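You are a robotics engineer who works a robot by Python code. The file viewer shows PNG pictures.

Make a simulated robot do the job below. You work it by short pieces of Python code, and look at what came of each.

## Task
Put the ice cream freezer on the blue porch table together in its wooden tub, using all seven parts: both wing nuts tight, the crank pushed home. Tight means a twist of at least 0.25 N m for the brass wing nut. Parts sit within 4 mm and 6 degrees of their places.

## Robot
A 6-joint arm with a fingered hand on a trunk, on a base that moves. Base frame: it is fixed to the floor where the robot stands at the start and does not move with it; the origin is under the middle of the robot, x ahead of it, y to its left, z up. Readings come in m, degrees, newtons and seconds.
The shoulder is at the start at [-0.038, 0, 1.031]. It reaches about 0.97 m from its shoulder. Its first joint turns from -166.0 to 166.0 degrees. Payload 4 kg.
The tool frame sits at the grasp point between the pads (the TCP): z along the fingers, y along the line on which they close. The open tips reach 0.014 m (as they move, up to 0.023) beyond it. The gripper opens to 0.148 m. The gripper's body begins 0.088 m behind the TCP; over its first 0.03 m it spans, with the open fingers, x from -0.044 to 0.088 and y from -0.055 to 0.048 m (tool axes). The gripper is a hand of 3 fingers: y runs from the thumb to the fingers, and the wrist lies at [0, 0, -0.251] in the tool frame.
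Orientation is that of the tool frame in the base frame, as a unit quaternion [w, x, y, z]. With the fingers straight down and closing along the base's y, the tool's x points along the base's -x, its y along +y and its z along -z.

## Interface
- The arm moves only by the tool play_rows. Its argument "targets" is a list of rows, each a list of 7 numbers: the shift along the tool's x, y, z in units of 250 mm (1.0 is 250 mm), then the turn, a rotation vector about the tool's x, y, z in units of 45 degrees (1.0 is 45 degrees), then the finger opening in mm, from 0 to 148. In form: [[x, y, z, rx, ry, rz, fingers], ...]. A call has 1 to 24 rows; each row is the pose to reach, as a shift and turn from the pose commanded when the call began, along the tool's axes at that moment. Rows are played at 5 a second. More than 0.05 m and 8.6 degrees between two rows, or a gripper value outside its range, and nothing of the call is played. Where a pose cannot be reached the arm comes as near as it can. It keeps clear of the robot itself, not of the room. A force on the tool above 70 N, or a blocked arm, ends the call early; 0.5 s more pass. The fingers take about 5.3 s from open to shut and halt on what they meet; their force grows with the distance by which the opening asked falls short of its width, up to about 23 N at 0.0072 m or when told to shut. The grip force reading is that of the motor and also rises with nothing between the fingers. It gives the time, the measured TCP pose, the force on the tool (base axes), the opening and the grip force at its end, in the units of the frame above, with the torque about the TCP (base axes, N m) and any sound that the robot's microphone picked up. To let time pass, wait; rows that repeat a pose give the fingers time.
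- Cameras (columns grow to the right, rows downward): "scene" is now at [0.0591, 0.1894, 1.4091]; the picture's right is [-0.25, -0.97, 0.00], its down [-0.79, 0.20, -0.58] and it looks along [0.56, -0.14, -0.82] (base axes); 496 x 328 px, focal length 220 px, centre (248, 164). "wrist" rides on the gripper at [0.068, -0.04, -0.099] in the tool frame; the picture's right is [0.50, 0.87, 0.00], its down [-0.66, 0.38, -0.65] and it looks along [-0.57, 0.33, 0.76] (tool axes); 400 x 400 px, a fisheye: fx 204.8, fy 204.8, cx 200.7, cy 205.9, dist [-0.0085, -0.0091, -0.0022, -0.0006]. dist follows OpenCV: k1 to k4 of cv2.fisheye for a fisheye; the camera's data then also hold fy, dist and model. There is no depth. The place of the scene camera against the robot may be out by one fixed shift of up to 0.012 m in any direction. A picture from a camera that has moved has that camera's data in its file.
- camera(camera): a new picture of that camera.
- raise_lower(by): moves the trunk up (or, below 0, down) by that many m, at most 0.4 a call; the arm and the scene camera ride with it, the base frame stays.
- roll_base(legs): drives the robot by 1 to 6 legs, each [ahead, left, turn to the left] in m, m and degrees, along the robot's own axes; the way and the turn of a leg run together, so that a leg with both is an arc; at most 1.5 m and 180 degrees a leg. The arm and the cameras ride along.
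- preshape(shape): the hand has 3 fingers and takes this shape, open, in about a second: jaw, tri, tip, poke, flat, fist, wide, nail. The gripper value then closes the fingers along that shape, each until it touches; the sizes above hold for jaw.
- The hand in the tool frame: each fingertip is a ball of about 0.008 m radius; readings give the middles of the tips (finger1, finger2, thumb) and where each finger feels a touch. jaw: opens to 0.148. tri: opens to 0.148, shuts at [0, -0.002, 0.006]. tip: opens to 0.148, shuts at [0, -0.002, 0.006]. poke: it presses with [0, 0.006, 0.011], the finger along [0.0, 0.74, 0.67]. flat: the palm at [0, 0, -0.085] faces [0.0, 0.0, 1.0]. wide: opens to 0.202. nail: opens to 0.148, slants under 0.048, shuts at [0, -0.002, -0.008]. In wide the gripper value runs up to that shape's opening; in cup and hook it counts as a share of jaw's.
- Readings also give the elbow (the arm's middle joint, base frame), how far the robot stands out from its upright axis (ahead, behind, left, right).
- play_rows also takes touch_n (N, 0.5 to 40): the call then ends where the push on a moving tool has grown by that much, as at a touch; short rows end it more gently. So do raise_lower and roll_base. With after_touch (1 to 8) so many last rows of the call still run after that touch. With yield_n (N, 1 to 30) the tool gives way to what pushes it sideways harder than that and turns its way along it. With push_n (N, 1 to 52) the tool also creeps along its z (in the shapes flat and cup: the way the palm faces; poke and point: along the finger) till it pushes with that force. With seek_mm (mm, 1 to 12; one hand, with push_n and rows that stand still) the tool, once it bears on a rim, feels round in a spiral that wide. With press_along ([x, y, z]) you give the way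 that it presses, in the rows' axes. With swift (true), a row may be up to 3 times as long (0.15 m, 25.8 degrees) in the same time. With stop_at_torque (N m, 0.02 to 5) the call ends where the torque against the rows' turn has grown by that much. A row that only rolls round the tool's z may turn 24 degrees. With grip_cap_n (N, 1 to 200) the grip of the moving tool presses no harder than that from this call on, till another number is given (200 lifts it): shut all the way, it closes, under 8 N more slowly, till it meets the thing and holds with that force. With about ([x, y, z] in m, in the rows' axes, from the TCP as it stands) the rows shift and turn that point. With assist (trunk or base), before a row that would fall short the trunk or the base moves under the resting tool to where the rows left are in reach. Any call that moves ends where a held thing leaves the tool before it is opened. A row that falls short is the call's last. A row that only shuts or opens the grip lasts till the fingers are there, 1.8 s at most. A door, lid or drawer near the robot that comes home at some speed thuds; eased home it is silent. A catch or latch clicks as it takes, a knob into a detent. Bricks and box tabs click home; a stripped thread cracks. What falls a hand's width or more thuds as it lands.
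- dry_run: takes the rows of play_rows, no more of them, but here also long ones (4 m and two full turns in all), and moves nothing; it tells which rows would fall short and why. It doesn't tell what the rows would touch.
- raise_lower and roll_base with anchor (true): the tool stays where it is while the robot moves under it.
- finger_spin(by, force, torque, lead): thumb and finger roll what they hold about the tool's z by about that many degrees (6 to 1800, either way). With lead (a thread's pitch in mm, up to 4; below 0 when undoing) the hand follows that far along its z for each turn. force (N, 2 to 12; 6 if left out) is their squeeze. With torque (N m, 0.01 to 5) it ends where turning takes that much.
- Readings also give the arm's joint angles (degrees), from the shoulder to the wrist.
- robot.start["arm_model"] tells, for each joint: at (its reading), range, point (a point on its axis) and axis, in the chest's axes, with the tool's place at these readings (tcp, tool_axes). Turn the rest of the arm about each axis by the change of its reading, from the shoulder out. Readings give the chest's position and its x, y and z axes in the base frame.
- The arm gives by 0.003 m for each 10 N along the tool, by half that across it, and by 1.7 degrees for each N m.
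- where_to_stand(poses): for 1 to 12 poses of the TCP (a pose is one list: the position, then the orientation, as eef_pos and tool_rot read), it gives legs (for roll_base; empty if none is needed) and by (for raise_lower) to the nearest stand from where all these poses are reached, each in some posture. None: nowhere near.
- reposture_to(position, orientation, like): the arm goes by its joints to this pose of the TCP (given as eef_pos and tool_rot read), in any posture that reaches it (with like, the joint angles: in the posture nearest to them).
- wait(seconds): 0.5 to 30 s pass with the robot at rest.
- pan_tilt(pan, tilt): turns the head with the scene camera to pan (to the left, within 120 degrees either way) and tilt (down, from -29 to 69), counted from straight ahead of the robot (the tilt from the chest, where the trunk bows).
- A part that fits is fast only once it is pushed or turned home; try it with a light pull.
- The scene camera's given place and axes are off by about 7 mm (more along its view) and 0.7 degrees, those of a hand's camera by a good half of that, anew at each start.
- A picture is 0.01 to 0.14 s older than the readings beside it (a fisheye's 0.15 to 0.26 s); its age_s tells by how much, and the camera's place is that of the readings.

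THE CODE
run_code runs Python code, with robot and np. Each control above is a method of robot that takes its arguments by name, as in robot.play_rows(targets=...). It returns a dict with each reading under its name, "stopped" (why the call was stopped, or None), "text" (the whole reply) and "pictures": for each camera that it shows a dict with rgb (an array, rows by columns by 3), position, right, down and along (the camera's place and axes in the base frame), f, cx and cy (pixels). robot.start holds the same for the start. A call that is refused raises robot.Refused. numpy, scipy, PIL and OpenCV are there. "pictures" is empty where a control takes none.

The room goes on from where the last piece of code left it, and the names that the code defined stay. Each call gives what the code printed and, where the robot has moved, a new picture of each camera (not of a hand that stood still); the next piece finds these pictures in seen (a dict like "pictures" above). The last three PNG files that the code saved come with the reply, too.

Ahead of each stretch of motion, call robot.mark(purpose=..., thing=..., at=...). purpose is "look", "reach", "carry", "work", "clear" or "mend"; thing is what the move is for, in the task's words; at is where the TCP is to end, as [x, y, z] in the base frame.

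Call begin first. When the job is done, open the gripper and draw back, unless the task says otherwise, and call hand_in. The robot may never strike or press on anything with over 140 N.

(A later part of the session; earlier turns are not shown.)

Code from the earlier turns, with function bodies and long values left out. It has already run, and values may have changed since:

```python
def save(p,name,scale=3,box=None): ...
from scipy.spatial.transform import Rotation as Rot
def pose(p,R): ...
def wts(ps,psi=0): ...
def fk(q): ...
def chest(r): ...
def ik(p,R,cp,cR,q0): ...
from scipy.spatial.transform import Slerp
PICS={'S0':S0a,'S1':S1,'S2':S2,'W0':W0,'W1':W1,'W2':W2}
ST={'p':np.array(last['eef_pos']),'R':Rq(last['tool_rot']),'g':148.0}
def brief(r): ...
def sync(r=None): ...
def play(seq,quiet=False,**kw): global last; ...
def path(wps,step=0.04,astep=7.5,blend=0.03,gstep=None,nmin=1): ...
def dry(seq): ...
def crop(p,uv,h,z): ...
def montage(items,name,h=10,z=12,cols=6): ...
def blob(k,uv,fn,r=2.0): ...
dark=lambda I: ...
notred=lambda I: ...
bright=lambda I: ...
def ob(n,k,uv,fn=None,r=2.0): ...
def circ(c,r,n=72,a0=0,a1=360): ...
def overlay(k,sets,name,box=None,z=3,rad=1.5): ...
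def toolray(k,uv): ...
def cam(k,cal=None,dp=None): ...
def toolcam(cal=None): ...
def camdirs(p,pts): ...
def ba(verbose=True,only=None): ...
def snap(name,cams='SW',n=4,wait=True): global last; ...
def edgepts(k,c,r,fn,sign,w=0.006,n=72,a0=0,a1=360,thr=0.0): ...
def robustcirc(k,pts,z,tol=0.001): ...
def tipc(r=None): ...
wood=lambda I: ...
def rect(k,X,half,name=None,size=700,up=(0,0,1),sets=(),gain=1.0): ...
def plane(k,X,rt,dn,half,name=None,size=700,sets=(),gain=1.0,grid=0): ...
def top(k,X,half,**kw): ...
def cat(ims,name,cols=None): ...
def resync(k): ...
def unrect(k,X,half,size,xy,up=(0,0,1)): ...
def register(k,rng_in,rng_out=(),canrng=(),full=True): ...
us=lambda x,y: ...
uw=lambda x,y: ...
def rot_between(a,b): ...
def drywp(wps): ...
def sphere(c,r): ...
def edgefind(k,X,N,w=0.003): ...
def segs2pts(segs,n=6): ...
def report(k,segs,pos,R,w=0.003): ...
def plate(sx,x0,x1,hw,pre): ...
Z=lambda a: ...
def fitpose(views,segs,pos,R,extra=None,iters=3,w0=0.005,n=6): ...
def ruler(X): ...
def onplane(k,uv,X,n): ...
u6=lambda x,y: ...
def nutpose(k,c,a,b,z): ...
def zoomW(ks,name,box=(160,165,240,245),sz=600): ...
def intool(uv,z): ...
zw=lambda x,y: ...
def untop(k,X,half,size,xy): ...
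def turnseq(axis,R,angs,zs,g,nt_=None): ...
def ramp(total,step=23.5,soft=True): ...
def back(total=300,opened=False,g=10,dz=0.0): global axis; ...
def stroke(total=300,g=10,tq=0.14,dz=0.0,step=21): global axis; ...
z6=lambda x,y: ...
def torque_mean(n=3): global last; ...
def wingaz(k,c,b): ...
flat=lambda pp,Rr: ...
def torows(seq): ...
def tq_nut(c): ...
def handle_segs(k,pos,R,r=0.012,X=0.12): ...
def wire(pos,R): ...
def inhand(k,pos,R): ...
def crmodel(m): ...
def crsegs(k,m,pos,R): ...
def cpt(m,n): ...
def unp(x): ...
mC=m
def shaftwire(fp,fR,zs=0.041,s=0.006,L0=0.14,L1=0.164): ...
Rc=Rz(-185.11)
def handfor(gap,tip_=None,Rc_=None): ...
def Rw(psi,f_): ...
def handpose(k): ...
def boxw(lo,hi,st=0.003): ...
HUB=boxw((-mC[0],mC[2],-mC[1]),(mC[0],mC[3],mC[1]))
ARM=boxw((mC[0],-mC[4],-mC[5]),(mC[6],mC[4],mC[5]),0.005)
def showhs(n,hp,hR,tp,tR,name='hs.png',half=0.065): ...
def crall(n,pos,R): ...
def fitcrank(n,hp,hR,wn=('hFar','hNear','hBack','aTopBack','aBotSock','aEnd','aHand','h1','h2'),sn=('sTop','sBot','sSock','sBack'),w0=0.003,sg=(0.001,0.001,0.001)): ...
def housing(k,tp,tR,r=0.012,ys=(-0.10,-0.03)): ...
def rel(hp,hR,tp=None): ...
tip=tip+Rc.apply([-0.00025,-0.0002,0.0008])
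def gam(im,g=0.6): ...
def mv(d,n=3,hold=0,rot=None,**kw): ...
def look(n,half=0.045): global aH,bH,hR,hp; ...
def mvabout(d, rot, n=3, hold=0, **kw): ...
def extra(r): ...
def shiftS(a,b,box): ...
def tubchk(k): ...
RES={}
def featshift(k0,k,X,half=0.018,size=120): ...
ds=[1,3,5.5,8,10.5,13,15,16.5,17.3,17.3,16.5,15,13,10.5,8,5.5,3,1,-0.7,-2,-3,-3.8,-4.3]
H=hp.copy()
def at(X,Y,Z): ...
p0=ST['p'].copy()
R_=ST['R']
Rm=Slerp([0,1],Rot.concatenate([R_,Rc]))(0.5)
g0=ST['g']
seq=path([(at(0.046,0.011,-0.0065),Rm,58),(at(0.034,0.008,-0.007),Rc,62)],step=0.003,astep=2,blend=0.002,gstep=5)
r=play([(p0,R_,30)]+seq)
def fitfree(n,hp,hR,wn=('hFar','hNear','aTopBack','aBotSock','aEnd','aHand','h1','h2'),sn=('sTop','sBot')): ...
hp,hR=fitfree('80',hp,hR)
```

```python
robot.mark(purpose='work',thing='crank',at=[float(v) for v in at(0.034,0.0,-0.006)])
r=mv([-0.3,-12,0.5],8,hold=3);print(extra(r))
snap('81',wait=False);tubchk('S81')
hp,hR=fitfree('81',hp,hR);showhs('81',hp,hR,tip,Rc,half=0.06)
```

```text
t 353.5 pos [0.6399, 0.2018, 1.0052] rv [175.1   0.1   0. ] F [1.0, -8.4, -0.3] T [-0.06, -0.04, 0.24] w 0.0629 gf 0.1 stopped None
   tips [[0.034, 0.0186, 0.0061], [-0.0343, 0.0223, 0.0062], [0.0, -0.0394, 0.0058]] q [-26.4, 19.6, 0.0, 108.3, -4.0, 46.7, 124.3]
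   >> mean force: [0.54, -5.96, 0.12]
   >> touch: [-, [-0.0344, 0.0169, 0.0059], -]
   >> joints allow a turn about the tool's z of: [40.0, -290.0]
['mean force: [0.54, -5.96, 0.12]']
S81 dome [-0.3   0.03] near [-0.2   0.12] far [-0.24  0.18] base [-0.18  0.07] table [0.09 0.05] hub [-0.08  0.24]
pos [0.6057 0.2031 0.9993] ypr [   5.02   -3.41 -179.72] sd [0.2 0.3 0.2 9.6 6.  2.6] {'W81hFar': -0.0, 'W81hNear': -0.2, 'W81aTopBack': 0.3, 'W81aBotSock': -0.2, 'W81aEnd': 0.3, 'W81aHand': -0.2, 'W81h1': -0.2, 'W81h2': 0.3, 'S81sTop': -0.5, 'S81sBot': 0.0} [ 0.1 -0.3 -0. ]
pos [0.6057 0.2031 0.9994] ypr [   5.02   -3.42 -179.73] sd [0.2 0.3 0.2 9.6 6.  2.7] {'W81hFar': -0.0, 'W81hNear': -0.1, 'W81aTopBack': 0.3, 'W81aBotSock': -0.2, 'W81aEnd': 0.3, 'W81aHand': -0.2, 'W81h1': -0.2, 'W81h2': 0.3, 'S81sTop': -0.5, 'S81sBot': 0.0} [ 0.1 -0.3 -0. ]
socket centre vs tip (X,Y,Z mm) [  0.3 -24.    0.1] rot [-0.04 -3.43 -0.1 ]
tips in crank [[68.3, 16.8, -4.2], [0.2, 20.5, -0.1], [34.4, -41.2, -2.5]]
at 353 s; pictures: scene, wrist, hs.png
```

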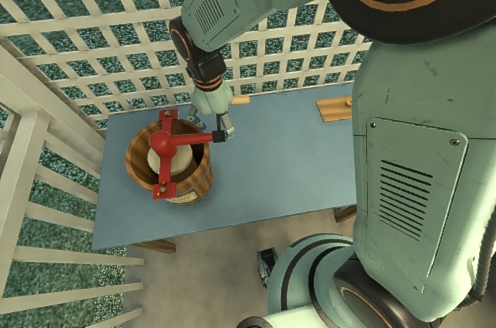

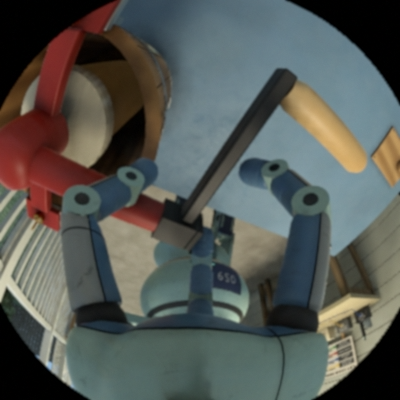

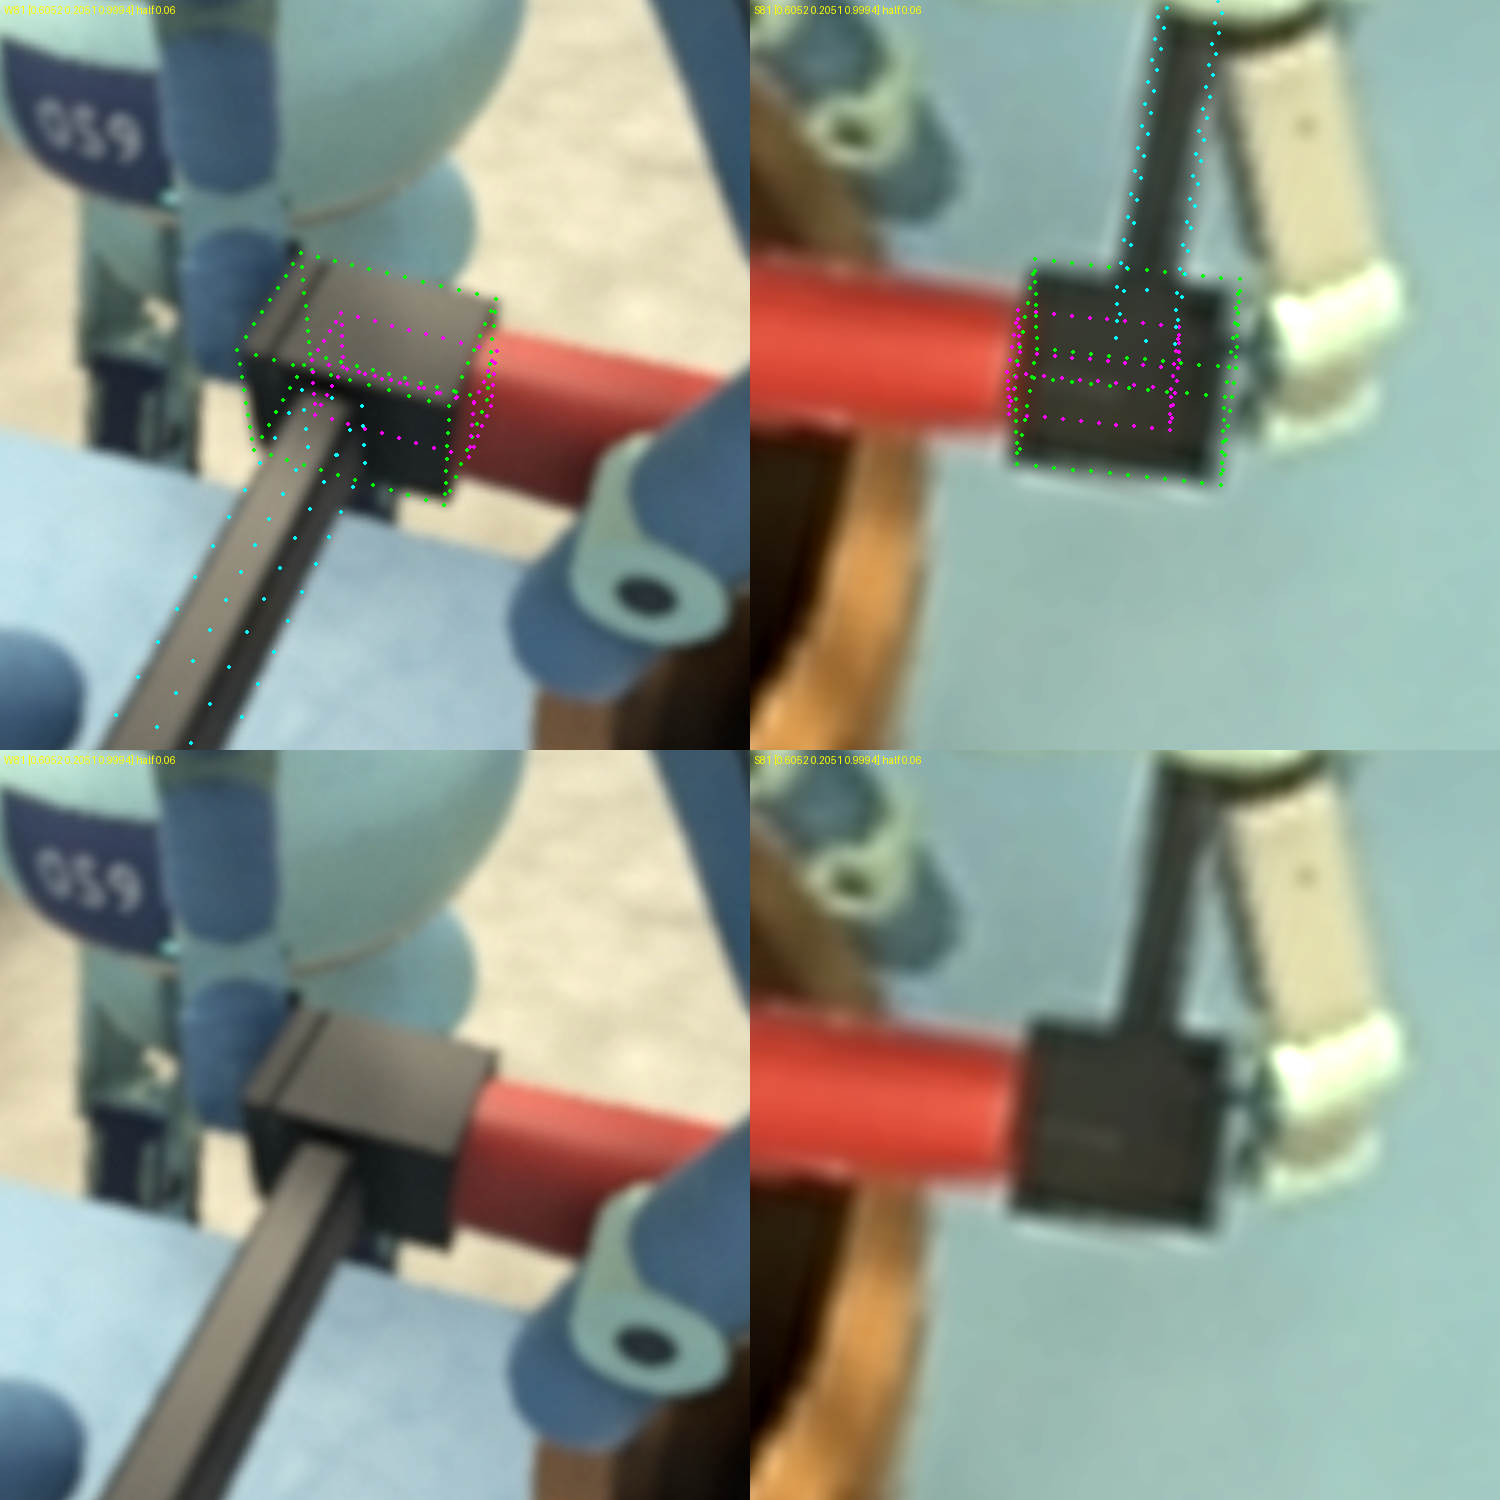

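```python
r=mv([0,-5,1.8],5,hold=4);print(extra(r))
snap('82',wait=False);tubchk('S82')
hp,hR=fitfree('82',hp,hR);showhs('82',hp,hR,tip,Rc,half=0.06)
```

```text
t 356.0 pos [0.6381, 0.2026, 1.004] rv [175.6   0.6  -0.3] F [0.3, -17.0, 3.3] T [-0.17, 0.13, 0.63] w 0.0625 gf 0.0 stopped None
   tips [[0.034, 0.0186, 0.0061], [-0.0343, 0.0223, 0.0062], [0.0, -0.0394, 0.0058]] q [-26.6, 20.1, 0.0, 107.7, -4.0, 47.3, 123.8]
   >> mean force: [0.83, -16.15, 3.43]
   >> touch: [-, [-0.0342, 0.0175, 0.0059], -]
   >> joints allow a turn about the tool's z of: [40.0, -290.0]
['mean force: [0.83, -16.15, 3.43]']
S82 dome [-0.57  0.22] near [-0.48  0.16] far [-0.42  0.25] base [-0.43  0.1 ] table [0.15 0.07] hub [-0.33  0.29]
pos [0.6047 0.2031 0.9993] ypr [   5.16   -4.06 -179.79] sd [0.2 0.3 0.2 9.4 5.8 2.6] {'W82hFar': 0.1, 'W82hNear': -0.2, 'W82aTopBack': 0.3, 'W82aBotSock': -0.2, 'W82aEnd': 0.1, 'W82aHand': -0.3, 'W82h1': -0.2, 'W82h2': 0.3, 'S82sTop': -0.2, 'S82sBot': 0.3} [-0.5 -0.3 -0. ]
pos [0.6048 0.2031 0.9994] ypr [   5.17   -4.1  -179.85] sd [0.2 0.3 0.2 9.3 5.7 2.6] {'W82hFar': 0.1, 'W82hNear': -0.2, 'W82aTopBack': 0.3, 'W82aBotSock': -0.1, 'W82aEnd': 0.1, 'W82aHand': -0.4, 'W82h1': -0.2, 'W82h2': 0.3, 'S82sTop': -0.2, 'S82sBot': 0.3} [-0.5 -0.2 -0. ]
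socket centre vs tip (X,Y,Z mm) [ -0.6 -23.9   0.1] rot [-0.22 -4.1   0.05]
tips in crank [[68.2, 15.6, -3.1], [0.1, 20.3, 1.3], [33.4, -41.9, -1.1]]
at 356 s; pictures: scene, wrist, hs.png
```

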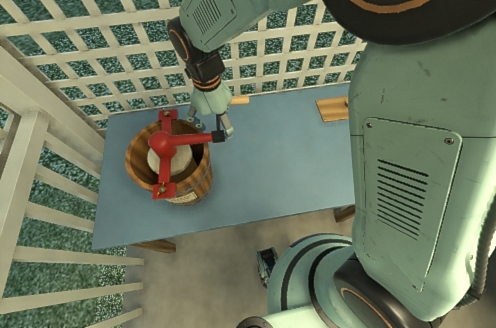

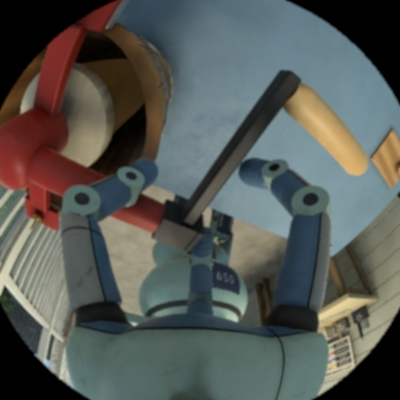

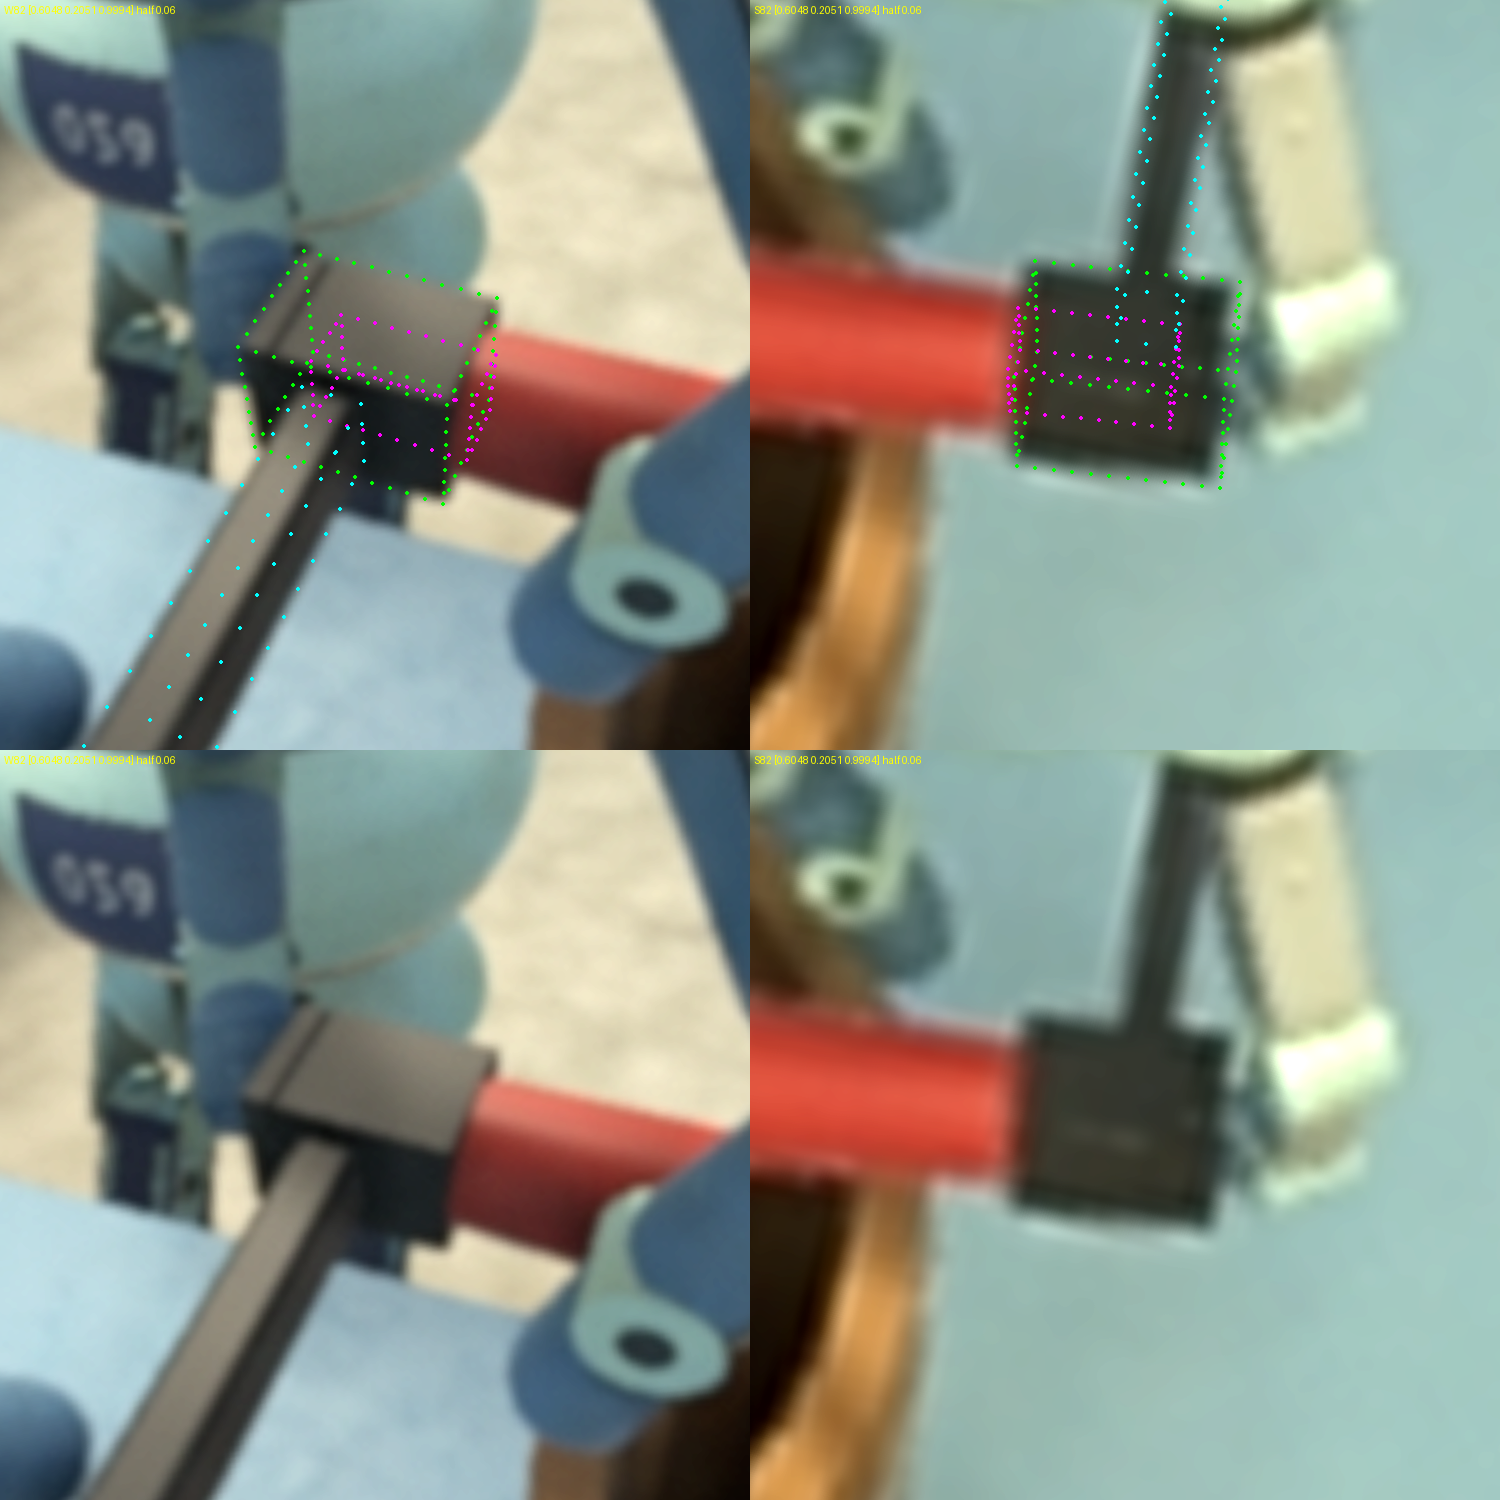

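```python
r=mv([0.3,-5,2.2],5,hold=3);print(extra(r))
snap('83',wait=False);tubchk('S83')
hp,hR=fitfree('83',hp,hR)
```

```text
t 357.8 pos [0.639, 0.2067, 1.0024] rv [176.    1.   -0.4] F [-1.8, -20.5, 6.1] T [-0.17, 0.25, 0.69] w 0.0631 gf 0.0 stopped None
   tips [[0.034, 0.0186, 0.0061], [-0.0354, 0.0191, 0.0069], [0.0, -0.0394, 0.0058]] q [-27.1, 20.7, 0.0, 107.0, -3.9, 47.7, 124.0]
   >> mean force: [-2.46, -20.08, 6.4]
   >> touch: [-, [-0.0365, 0.0139, 0.0059], -]
   >> joints allow a turn about the tool's z of: [40.0, -290.0]
['mean force: [-2.46, -20.08, 6.4]']
S83 dome [-3.22  0.81] near [-4.21  0.71] far [-2.4   0.41] base [-3.31  0.69] table [0.19 0.05] hub [-3.03  1.6 ]
pos [0.6025 0.211  0.9992] ypr [   6.02   -3.62 -179.43] sd [0.1 0.3 0.2 9.6 5.4 2.5] {'W83hFar': 0.2, 'W83hNear': -0.2, 'W83aTopBack': 0.4, 'W83aBotSock': -0.1, 'W83aEnd': 0.1, 'W83aHand': -0.2, 'W83h1': -0.2, 'W83h2': 0.2, 'S83sTop': -0.2, 'S83sBot': 0.2} [-2.   5.  -0.1]
pos [0.6026 0.2109 0.9994] ypr [   6.03   -3.83 -179.36] sd [0.1 0.3 0.2 9.3 5.3 2.5] {'W83hFar': 0.0, 'W83hNear': -0.1, 'W83aTopBack': 0.5, 'W83aBotSock': -0.1, 'W83aEnd': 0.2, 'W83aHand': -0.3, 'W83h1': -0.1, 'W83h2': 0.2, 'S83sTop': -0.3, 'S83sBot': 0.2} [-2.   4.9  0. ]
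socket centre vs tip (X,Y,Z mm) [ -3.1 -31.5  -0.1] rot [ 0.27 -3.87  0.9 ]
tips in crank [[71.3, 17.5, -1.7], [2.0, 20.4, 2.7], [35.3, -39.3, 0.6]]
at 358 s; pictures: scene, wrist
```

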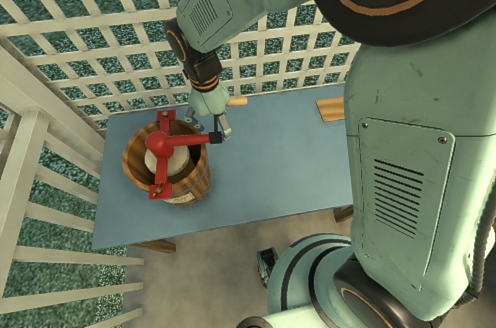

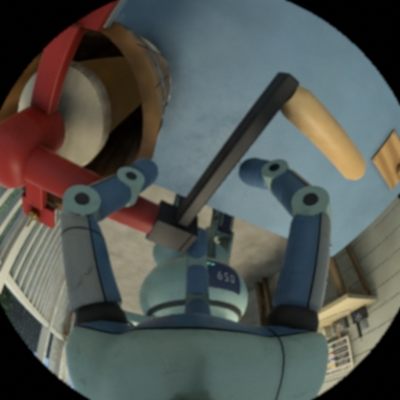

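```python
H=hp.copy();p0=ST['p'].copy();R_=ST['R']
robot.mark(purpose='work',thing='crank',at=[float(v) for v in p0+Rc.apply([-0.002,0.035,-0.003])])
r=play(path([(p0+Rc.apply([-0.001,0.010,-0.003]),R_,62),(p0+Rc.apply([-0.002,0.029,-0.003]),R_,62)],step=0.004,blend=0.002))
r=mv([0,9,0],9,touch_n=2.5);print(extra(r))
snap('84')
hp,hR=fitfree('84',hp,hR)
def gapview(ns,name):
    ims=[]
    for n in ns:
        h_,R2=RES[n];ims.append(gam(rect('W'+n,h_+R2.apply([0.005,mC[2],0]),0.04,size=500),0.7))
    for n in ns:
        h_,R2=RES[n];ims.append(gam(rect('S'+n,h_+R2.apply([0.005,mC[2],0]),0.04,size=500),0.7))
    cat(ims,name,len(ns))
RES['84']=(hp,hR);gapview(['71','72','84'],'g.png');tubchk('S84')
```

```text
t 360.1 pos [0.6362, 0.1863, 1.0023] rv [174.6   0.2   0.1] F [-0.6, 0.8, -0.3] T [0.02, -0.04, -0.02] w 0.0615 gf 0.1 stopped None
   tips [[0.034, 0.0186, 0.0061], [-0.0334, 0.0175, 0.0053], [0.0, -0.0394, 0.0058]] q [-24.4, 18.5, 0.0, 110.3, -3.3, 45.6, 122.3]
   >> joints allow a turn about the tool's z of: [50.0, -290.0]
t 362.9 pos [0.6361, 0.1778, 1.0049] rv [174.6   0.2   0.1] F [0.1, 3.5, -0.6] T [0.02, 0.01, 0.01] w 0.063 gf 0.0 stopped stopped in row 9: the force on the tool changed by as much as was asked; the commanded pose now lies on the row's line, as far along as the tool got
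   tips [[0.034, 0.0186, 0.0061], [-0.0348, 0.0198, 0.006], [0.0, -0.0399, 0.0061]] q [-23.4, 18.0, 0.0, 111.0, -3.2, 45.4, 121.2]
   >> touch: [-, -, [0.0001, -0.0346, 0.0059]]
   >> joints allow a turn about the tool's z of: [50.0, -290.0]
   >> stopped in row 9: the force on the tool changed by as much as was asked; the commanded pose now lies on the row's line, as far along as the tool got
[]
settled [0.6362, 0.178, 1.0049] -cmd [0.1 0.2 0. ] ['mean force: [0.59, 3.4, -0.11]', 'touch: [-, -, [0.0002, -0.0332, 0.0061]]'] T [-0.01, 0.0, -0.04]
pos [0.6024 0.2114 1.0002] ypr [  6.21  -4.16 179.48] sd [0.2 0.3 0.2 8.  6.4 2.4] {'W84hFar': -0.0, 'W84hNear': -0.3, 'W84aTopBack': 0.2, 'W84aBotSock': -0.1, 'W84aEnd': 0.2, 'W84aHand': -0.2, 'W84h1': -0.2, 'W84h2': 0.3, 'S84sTop': -0.4, 'S84sBot': 0.0} [-0.1  0.3  0.5]
pos [0.6024 0.2114 1.0002] ypr [  6.22  -4.16 179.49] sd [0.2 0.3 0.2 8.  6.4 2.4] {'W84hFar': -0.0, 'W84hNear': -0.3, 'W84aTopBack': 0.2, 'W84aBotSock': -0.1, 'W84aEnd': 0.2, 'W84aHand': -0.2, 'W84h1': -0.2, 'W84h2': 0.3, 'S84sTop': -0.4, 'S84sBot': 0.0} [-0.1  0.3  0.5]
socket centre vs tip (X,Y,Z mm) [ -3.3 -32.   -0.5] rot [-0.92 -4.09  1.13]
tips in crank [[71.4, 47.7, -2.6], [2.8, 49.8, 1.9], [36.6, -10.3, -1.5]]
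S84 dome [-2.46  0.52] near [-3.35  0.56] far [-1.67  0.29] base [-2.65  0.62] table [-0.01 -0.05] hub [-2.65  1.41]
at 363 s; pictures: scene, wrist, g.png
```

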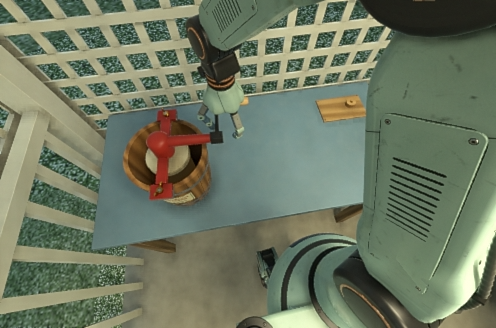

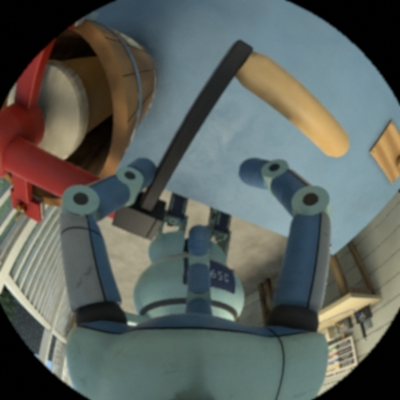

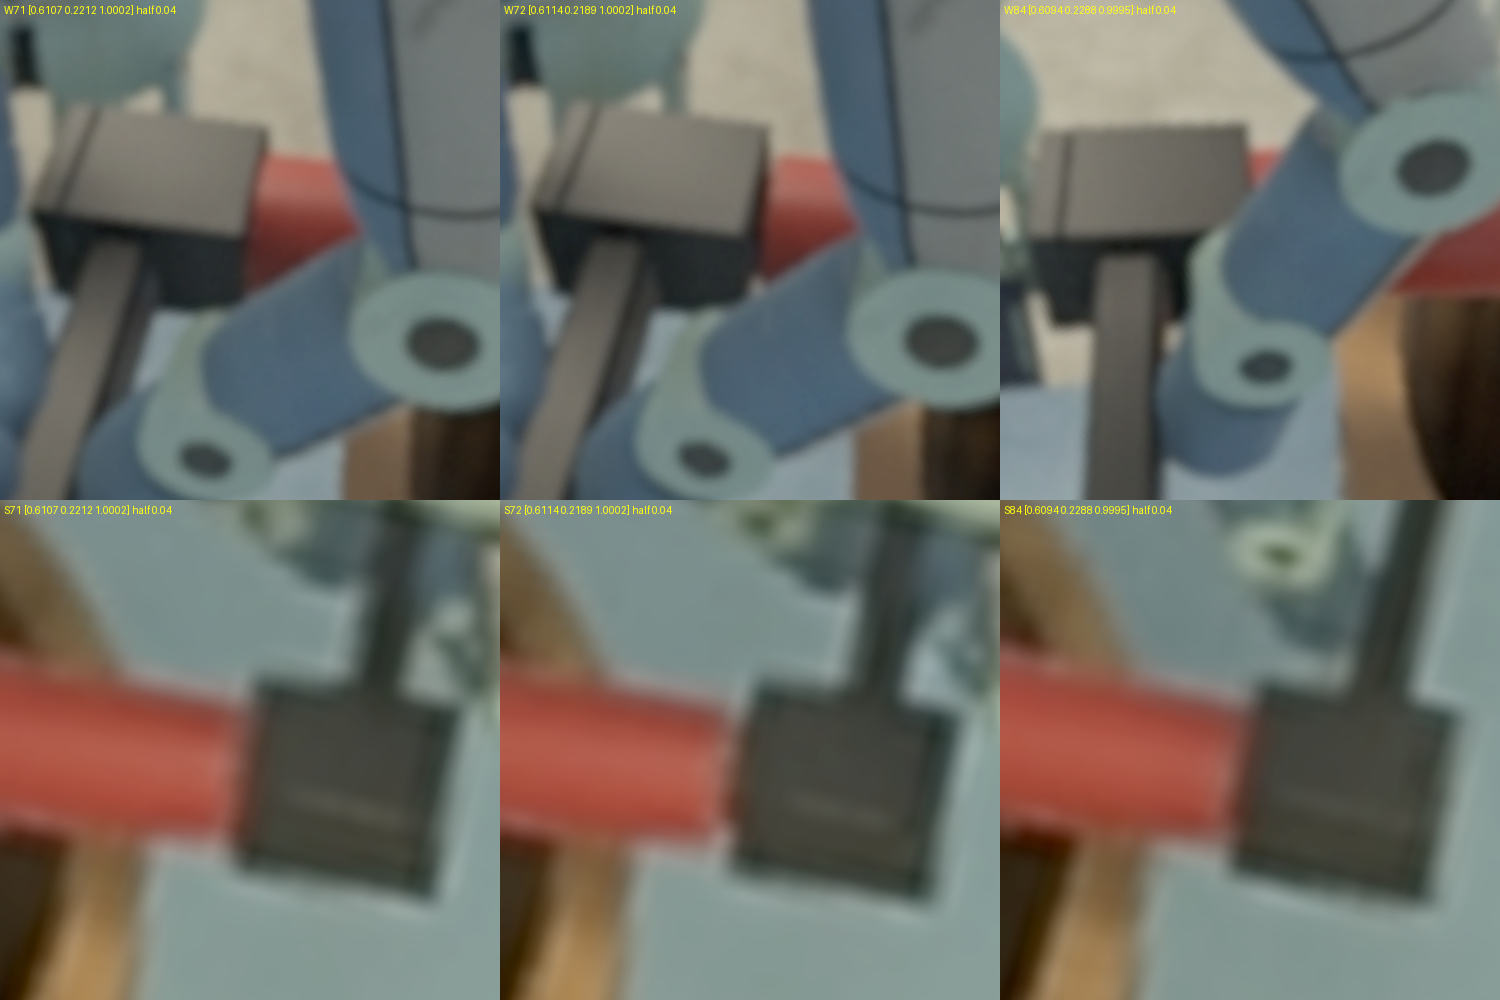

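```python
p0=ST['p'].copy();R_=ST['R'];pe=np.array([0.62,0.06,1.10])
robot.mark(purpose='clear',thing='crank',at=[float(v) for v in pe])
p1=p0+Rc.apply([0.001,-0.009,-0.002])
pre=[(p0+Rc.apply([0,-0.002,0]),R_,62),(p0+Rc.apply([0.0005,-0.0055,0]),R_,62),(p1,R_,62)]
ST['p']=p1
seq=path([(p1+Rc.apply([0,-0.002,-0.055]),R_,62),(pe,R_,95)],step=0.016,blend=0.012)
ST['p']=p0
r=play(pre+seq);print(extra(r))
snap('85')
save(PICS['S85'],'s.png',7,(105,75,285,220));save(PICS['W85'],'w.png',3)
```

```text
t 367.2 pos [0.6205, 0.0598, 1.0991] rv [174.6   0.2   0.2] F [-0.1, 0.2, -0.8] T [0.0, 0.04, -0.03] w 0.0942 gf 0.0 stopped None
   tips [[0.0475, 0.0282, 0.0054], [-0.0482, 0.0281, 0.0064], [0.0008, -0.0546, 0.0064]] q [-8.9, 3.3, 0.0, 113.6, -0.9, 57.1, 105.1]
   >> joints allow a turn about the tool's z of: [60.0, -270.0]
[]
settled [0.6204, 0.06, 1.099] -cmd [ 0.4  0.  -1. ] ['mean force: [0.22, -0.31, 0.07]'] T [0.03, -0.01, 0.01]
at 368 s; pictures: scene, wrist, s.png, w.png
```

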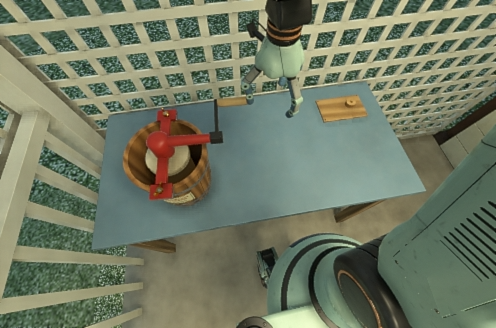

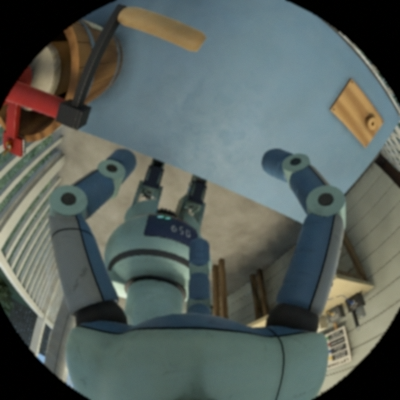

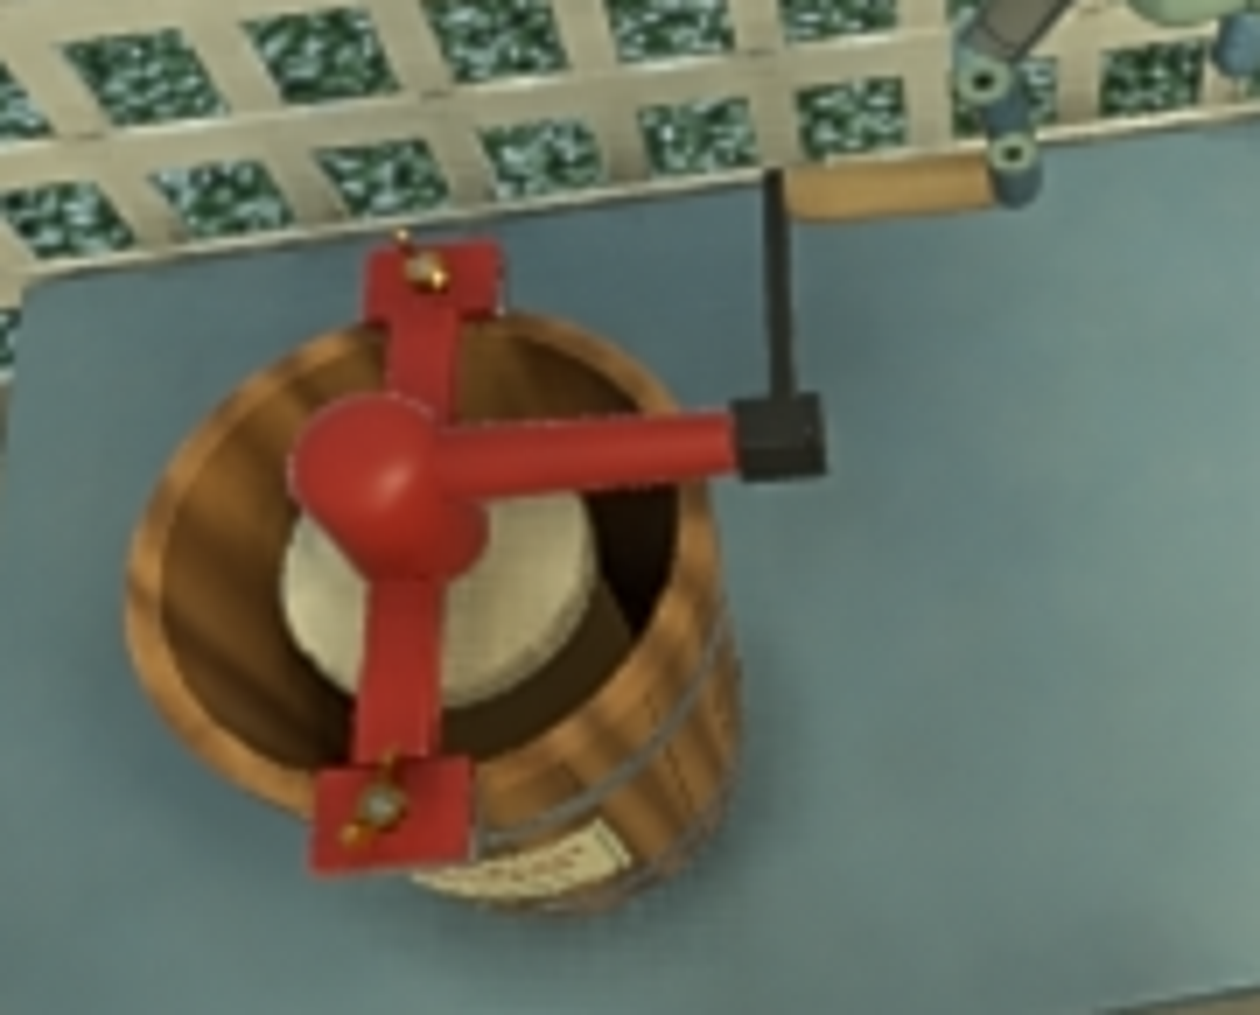

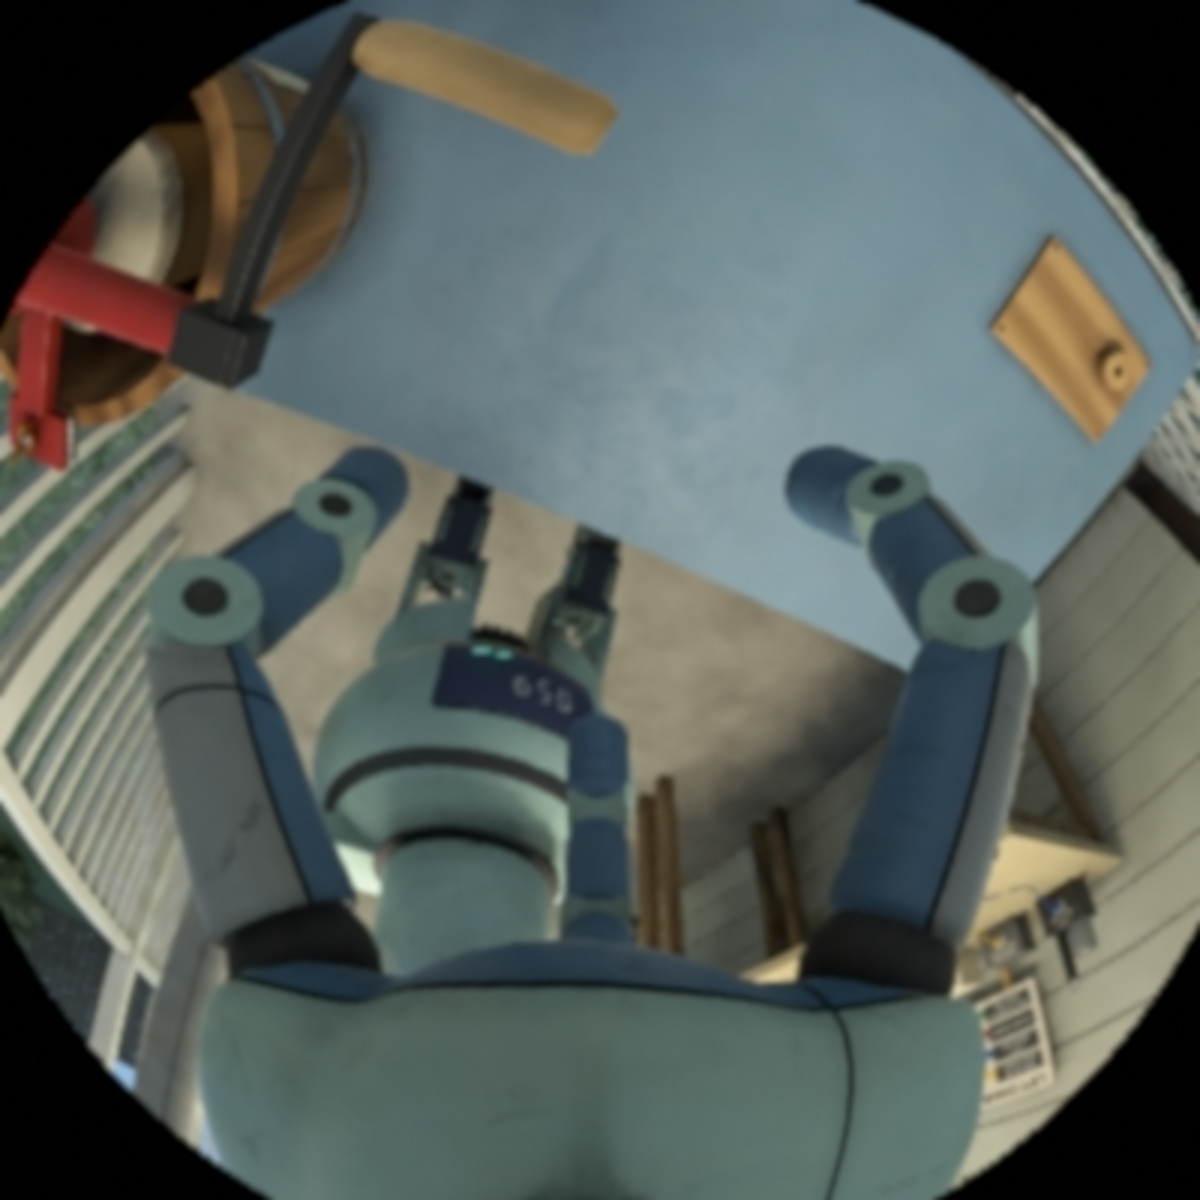

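```python
r=robot.wait(seconds=3);last=r;print(extra(r));snap('86',wait=False)
H=hp.copy()
for n in ('85','86'):
    h_,R2=fitfree(n,hp,hR,wn=('hFar','h1','h2'),sn=('sTop','sBot','sBack'));RES[n]=(h_,R2)
print('hub 84->85',shiftS('S84','S85',(205,131,226,147)),'85->86',shiftS('S85','S86',(205,131,226,147)),'handle',shiftS('S85','S86',(210,96,242,112)))
c0_=np.array([0.6193,0.3563,0.9597]);c1_=c0_+[-0.0018,0.0072,0]
def fr(k,c,a,off,half,size=420):
    Q=Rot.from_euler('z',a,degrees=True);return plane(k,c+Q.apply(off),Q.apply([0,-1,0]),Q.apply([-1,0,0]),half,size=size,gain=1.3,grid=half/2)
ims=[]
for k,c,a in (('S63',c0_,-5.11),('S86',c1_,-6.0)):
    ims+=[fr(k,c,a,[-0.1226,0,0.014],0.035),fr(k,c,a,[0.1226,0,0.014],0.035),fr(k,c,a,[0,0,-0.025],0.09),fr(k,c,a,[0,-0.14,0.04],0.04)]
cat(ims,'chk.png',4)
A=PICS['W85']['rgb'].astype(float);B=PICS['W86']['rgb'].astype(float);print(np.abs(A-B)[5:135,50:210].mean())
h_,R2=RES['86'];overlay('W86',[h_+R2.apply(HUB),h_+R2.apply(ARM)],'o.png',box=(0,0,220,165),z=6)
```

```text
['mean force: [0.24, 0.1, -0.12]']
pos [0.6026 0.2109 0.9988] ypr [   6.06   -4.39 -179.42] sd [ 0.2  0.6  0.5 32.1 22.6  5.8] {'W85hFar': 0.0, 'W85h1': 0.1, 'W85h2': -0.0, 'S85sTop': -0.2, 'S85sBot': 0.2, 'S85sBack': -0.0} [ 0.1 -0.4 -0.9]
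pos [0.6026 0.2109 0.9988] ypr [   6.06   -4.39 -179.39] sd [ 0.2  0.6  0.5 32.2 22.8  5.9] {'W85hFar': 0.0, 'W85h1': 0.1, 'W85h2': -0.0, 'S85sTop': -0.2, 'S85sBot': 0.2, 'S85sBack': -0.0} [ 0.1 -0.4 -0.9]
socket centre vs tip (X,Y,Z mm) [ -3.1 -31.5   0.5] rot [ 0.18 -4.43  0.92]
tips in crank [[73.8, 175.4, -101.0], [-21.6, 176.4, -93.1], [26.3, 93.1, -96.6]]
pos [0.6026 0.2108 0.9989] ypr [   6.01   -4.66 -179.56] sd [ 0.2  0.6  0.5 32.7 23.2  6.1] {'W86hFar': -0.0, 'W86h1': 0.0, 'W86h2': -0.1, 'S86sTop': -0.2, 'S86sBot': 0.2, 'S86sBack': -0.0} [ 0.1 -0.4 -0.9]
pos [0.6026 0.2108 0.9989] ypr [   5.99   -4.75 -179.6 ] sd [ 0.2  0.6  0.5 32.7 23.3  6.1] {'W86hFar': -0.0, 'W86h1': 0.0, 'W86h2': -0.1, 'S86sTop': -0.2, 'S86sBot': 0.2, 'S86sBack': -0.0} [ 0.1 -0.4 -0.9]
socket centre vs tip (X,Y,Z mm) [ -3.1 -31.4   0.5] rot [-0.06 -4.76  0.87]
tips in crank [[73.0, 175.8, -100.6], [-22.3, 176.7, -92.2], [25.7, 93.5, -96.3]]
hub 84->85 (array([-0.02,  0.09]), 0.982) 85->86 (array([ 0.02, -0.01]), 0.999) handle (array([ 0.01, -0.01]), 0.999)
2.8335897435897435
at 371 s; pictures: scene, wrist, chk.png, o.png
```

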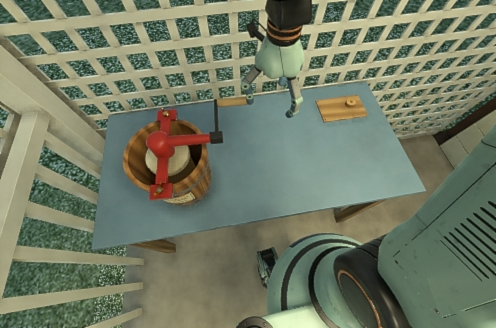

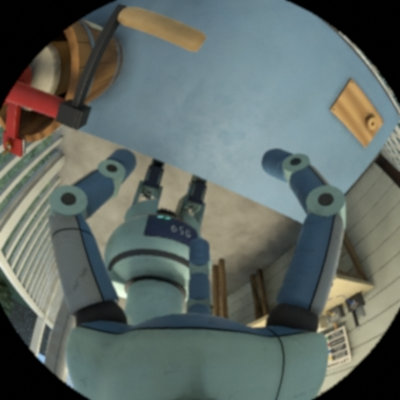

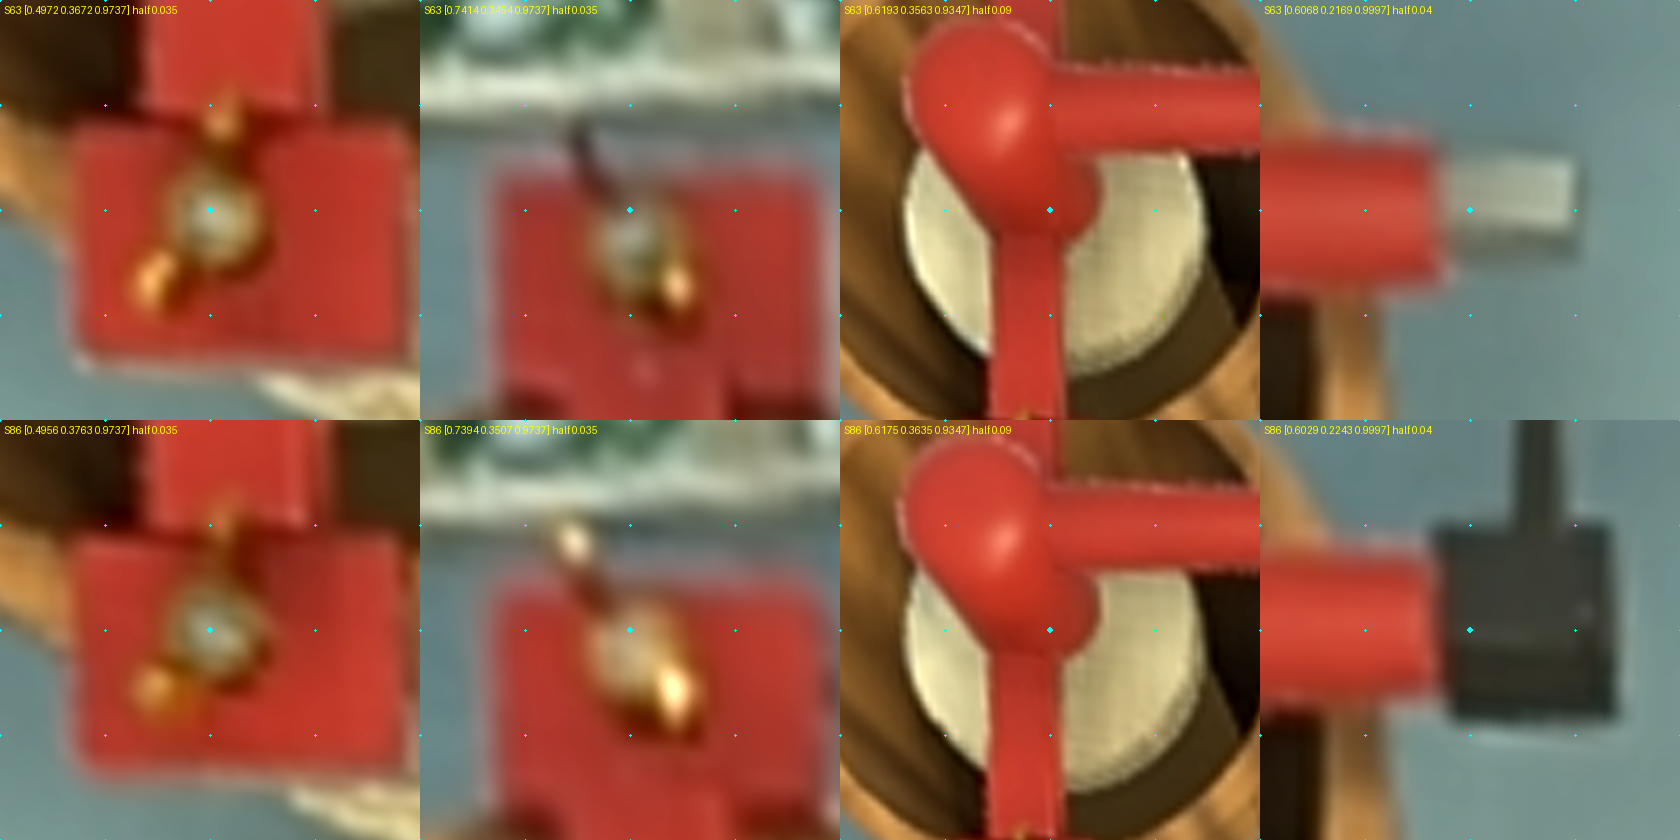

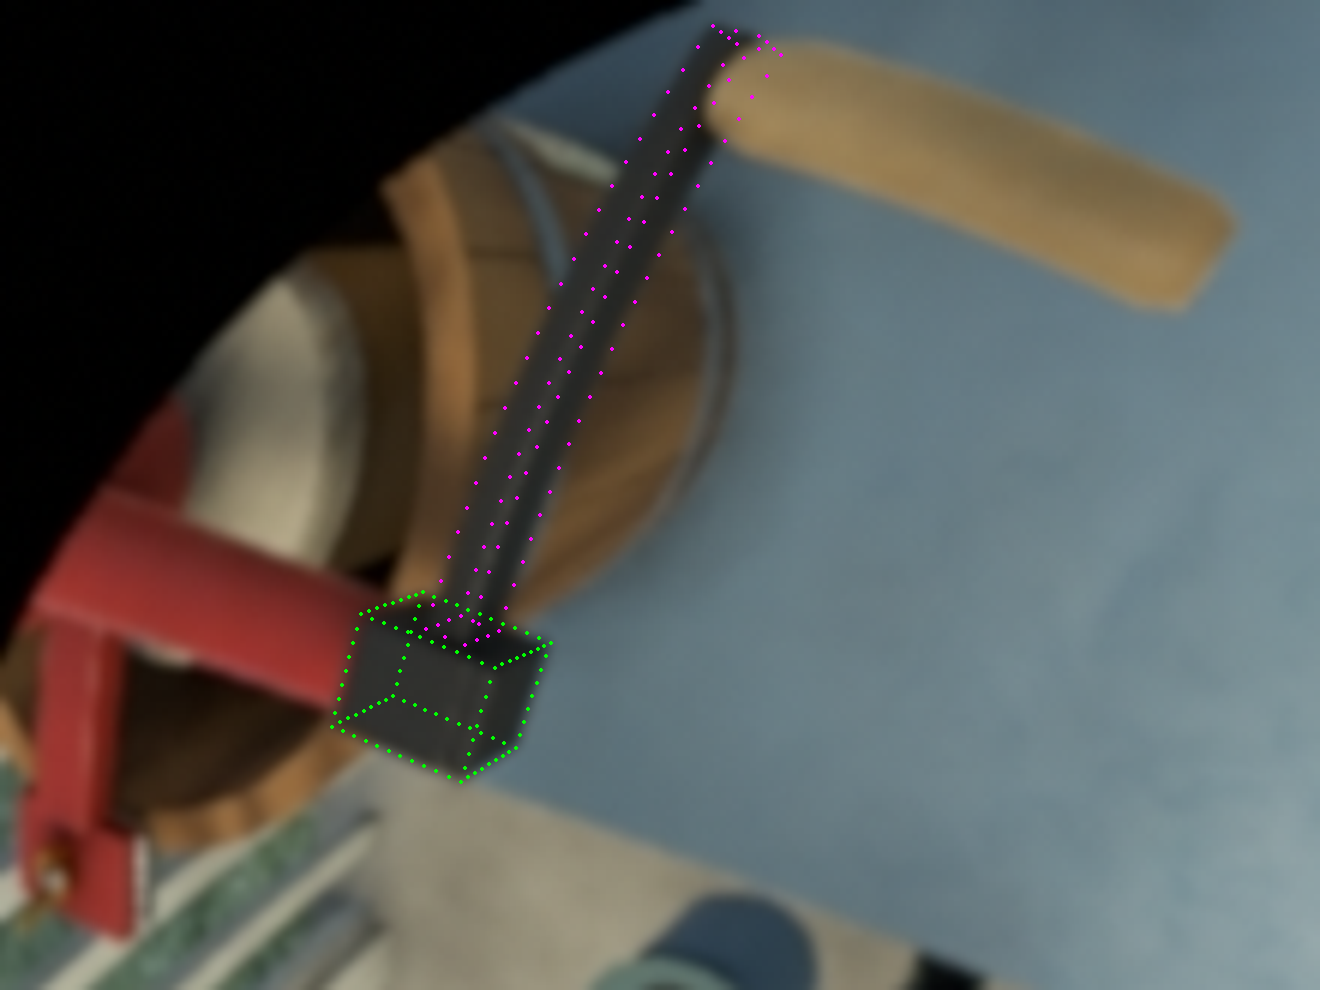

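Request:
hand_in()

```text
Handed in.
```

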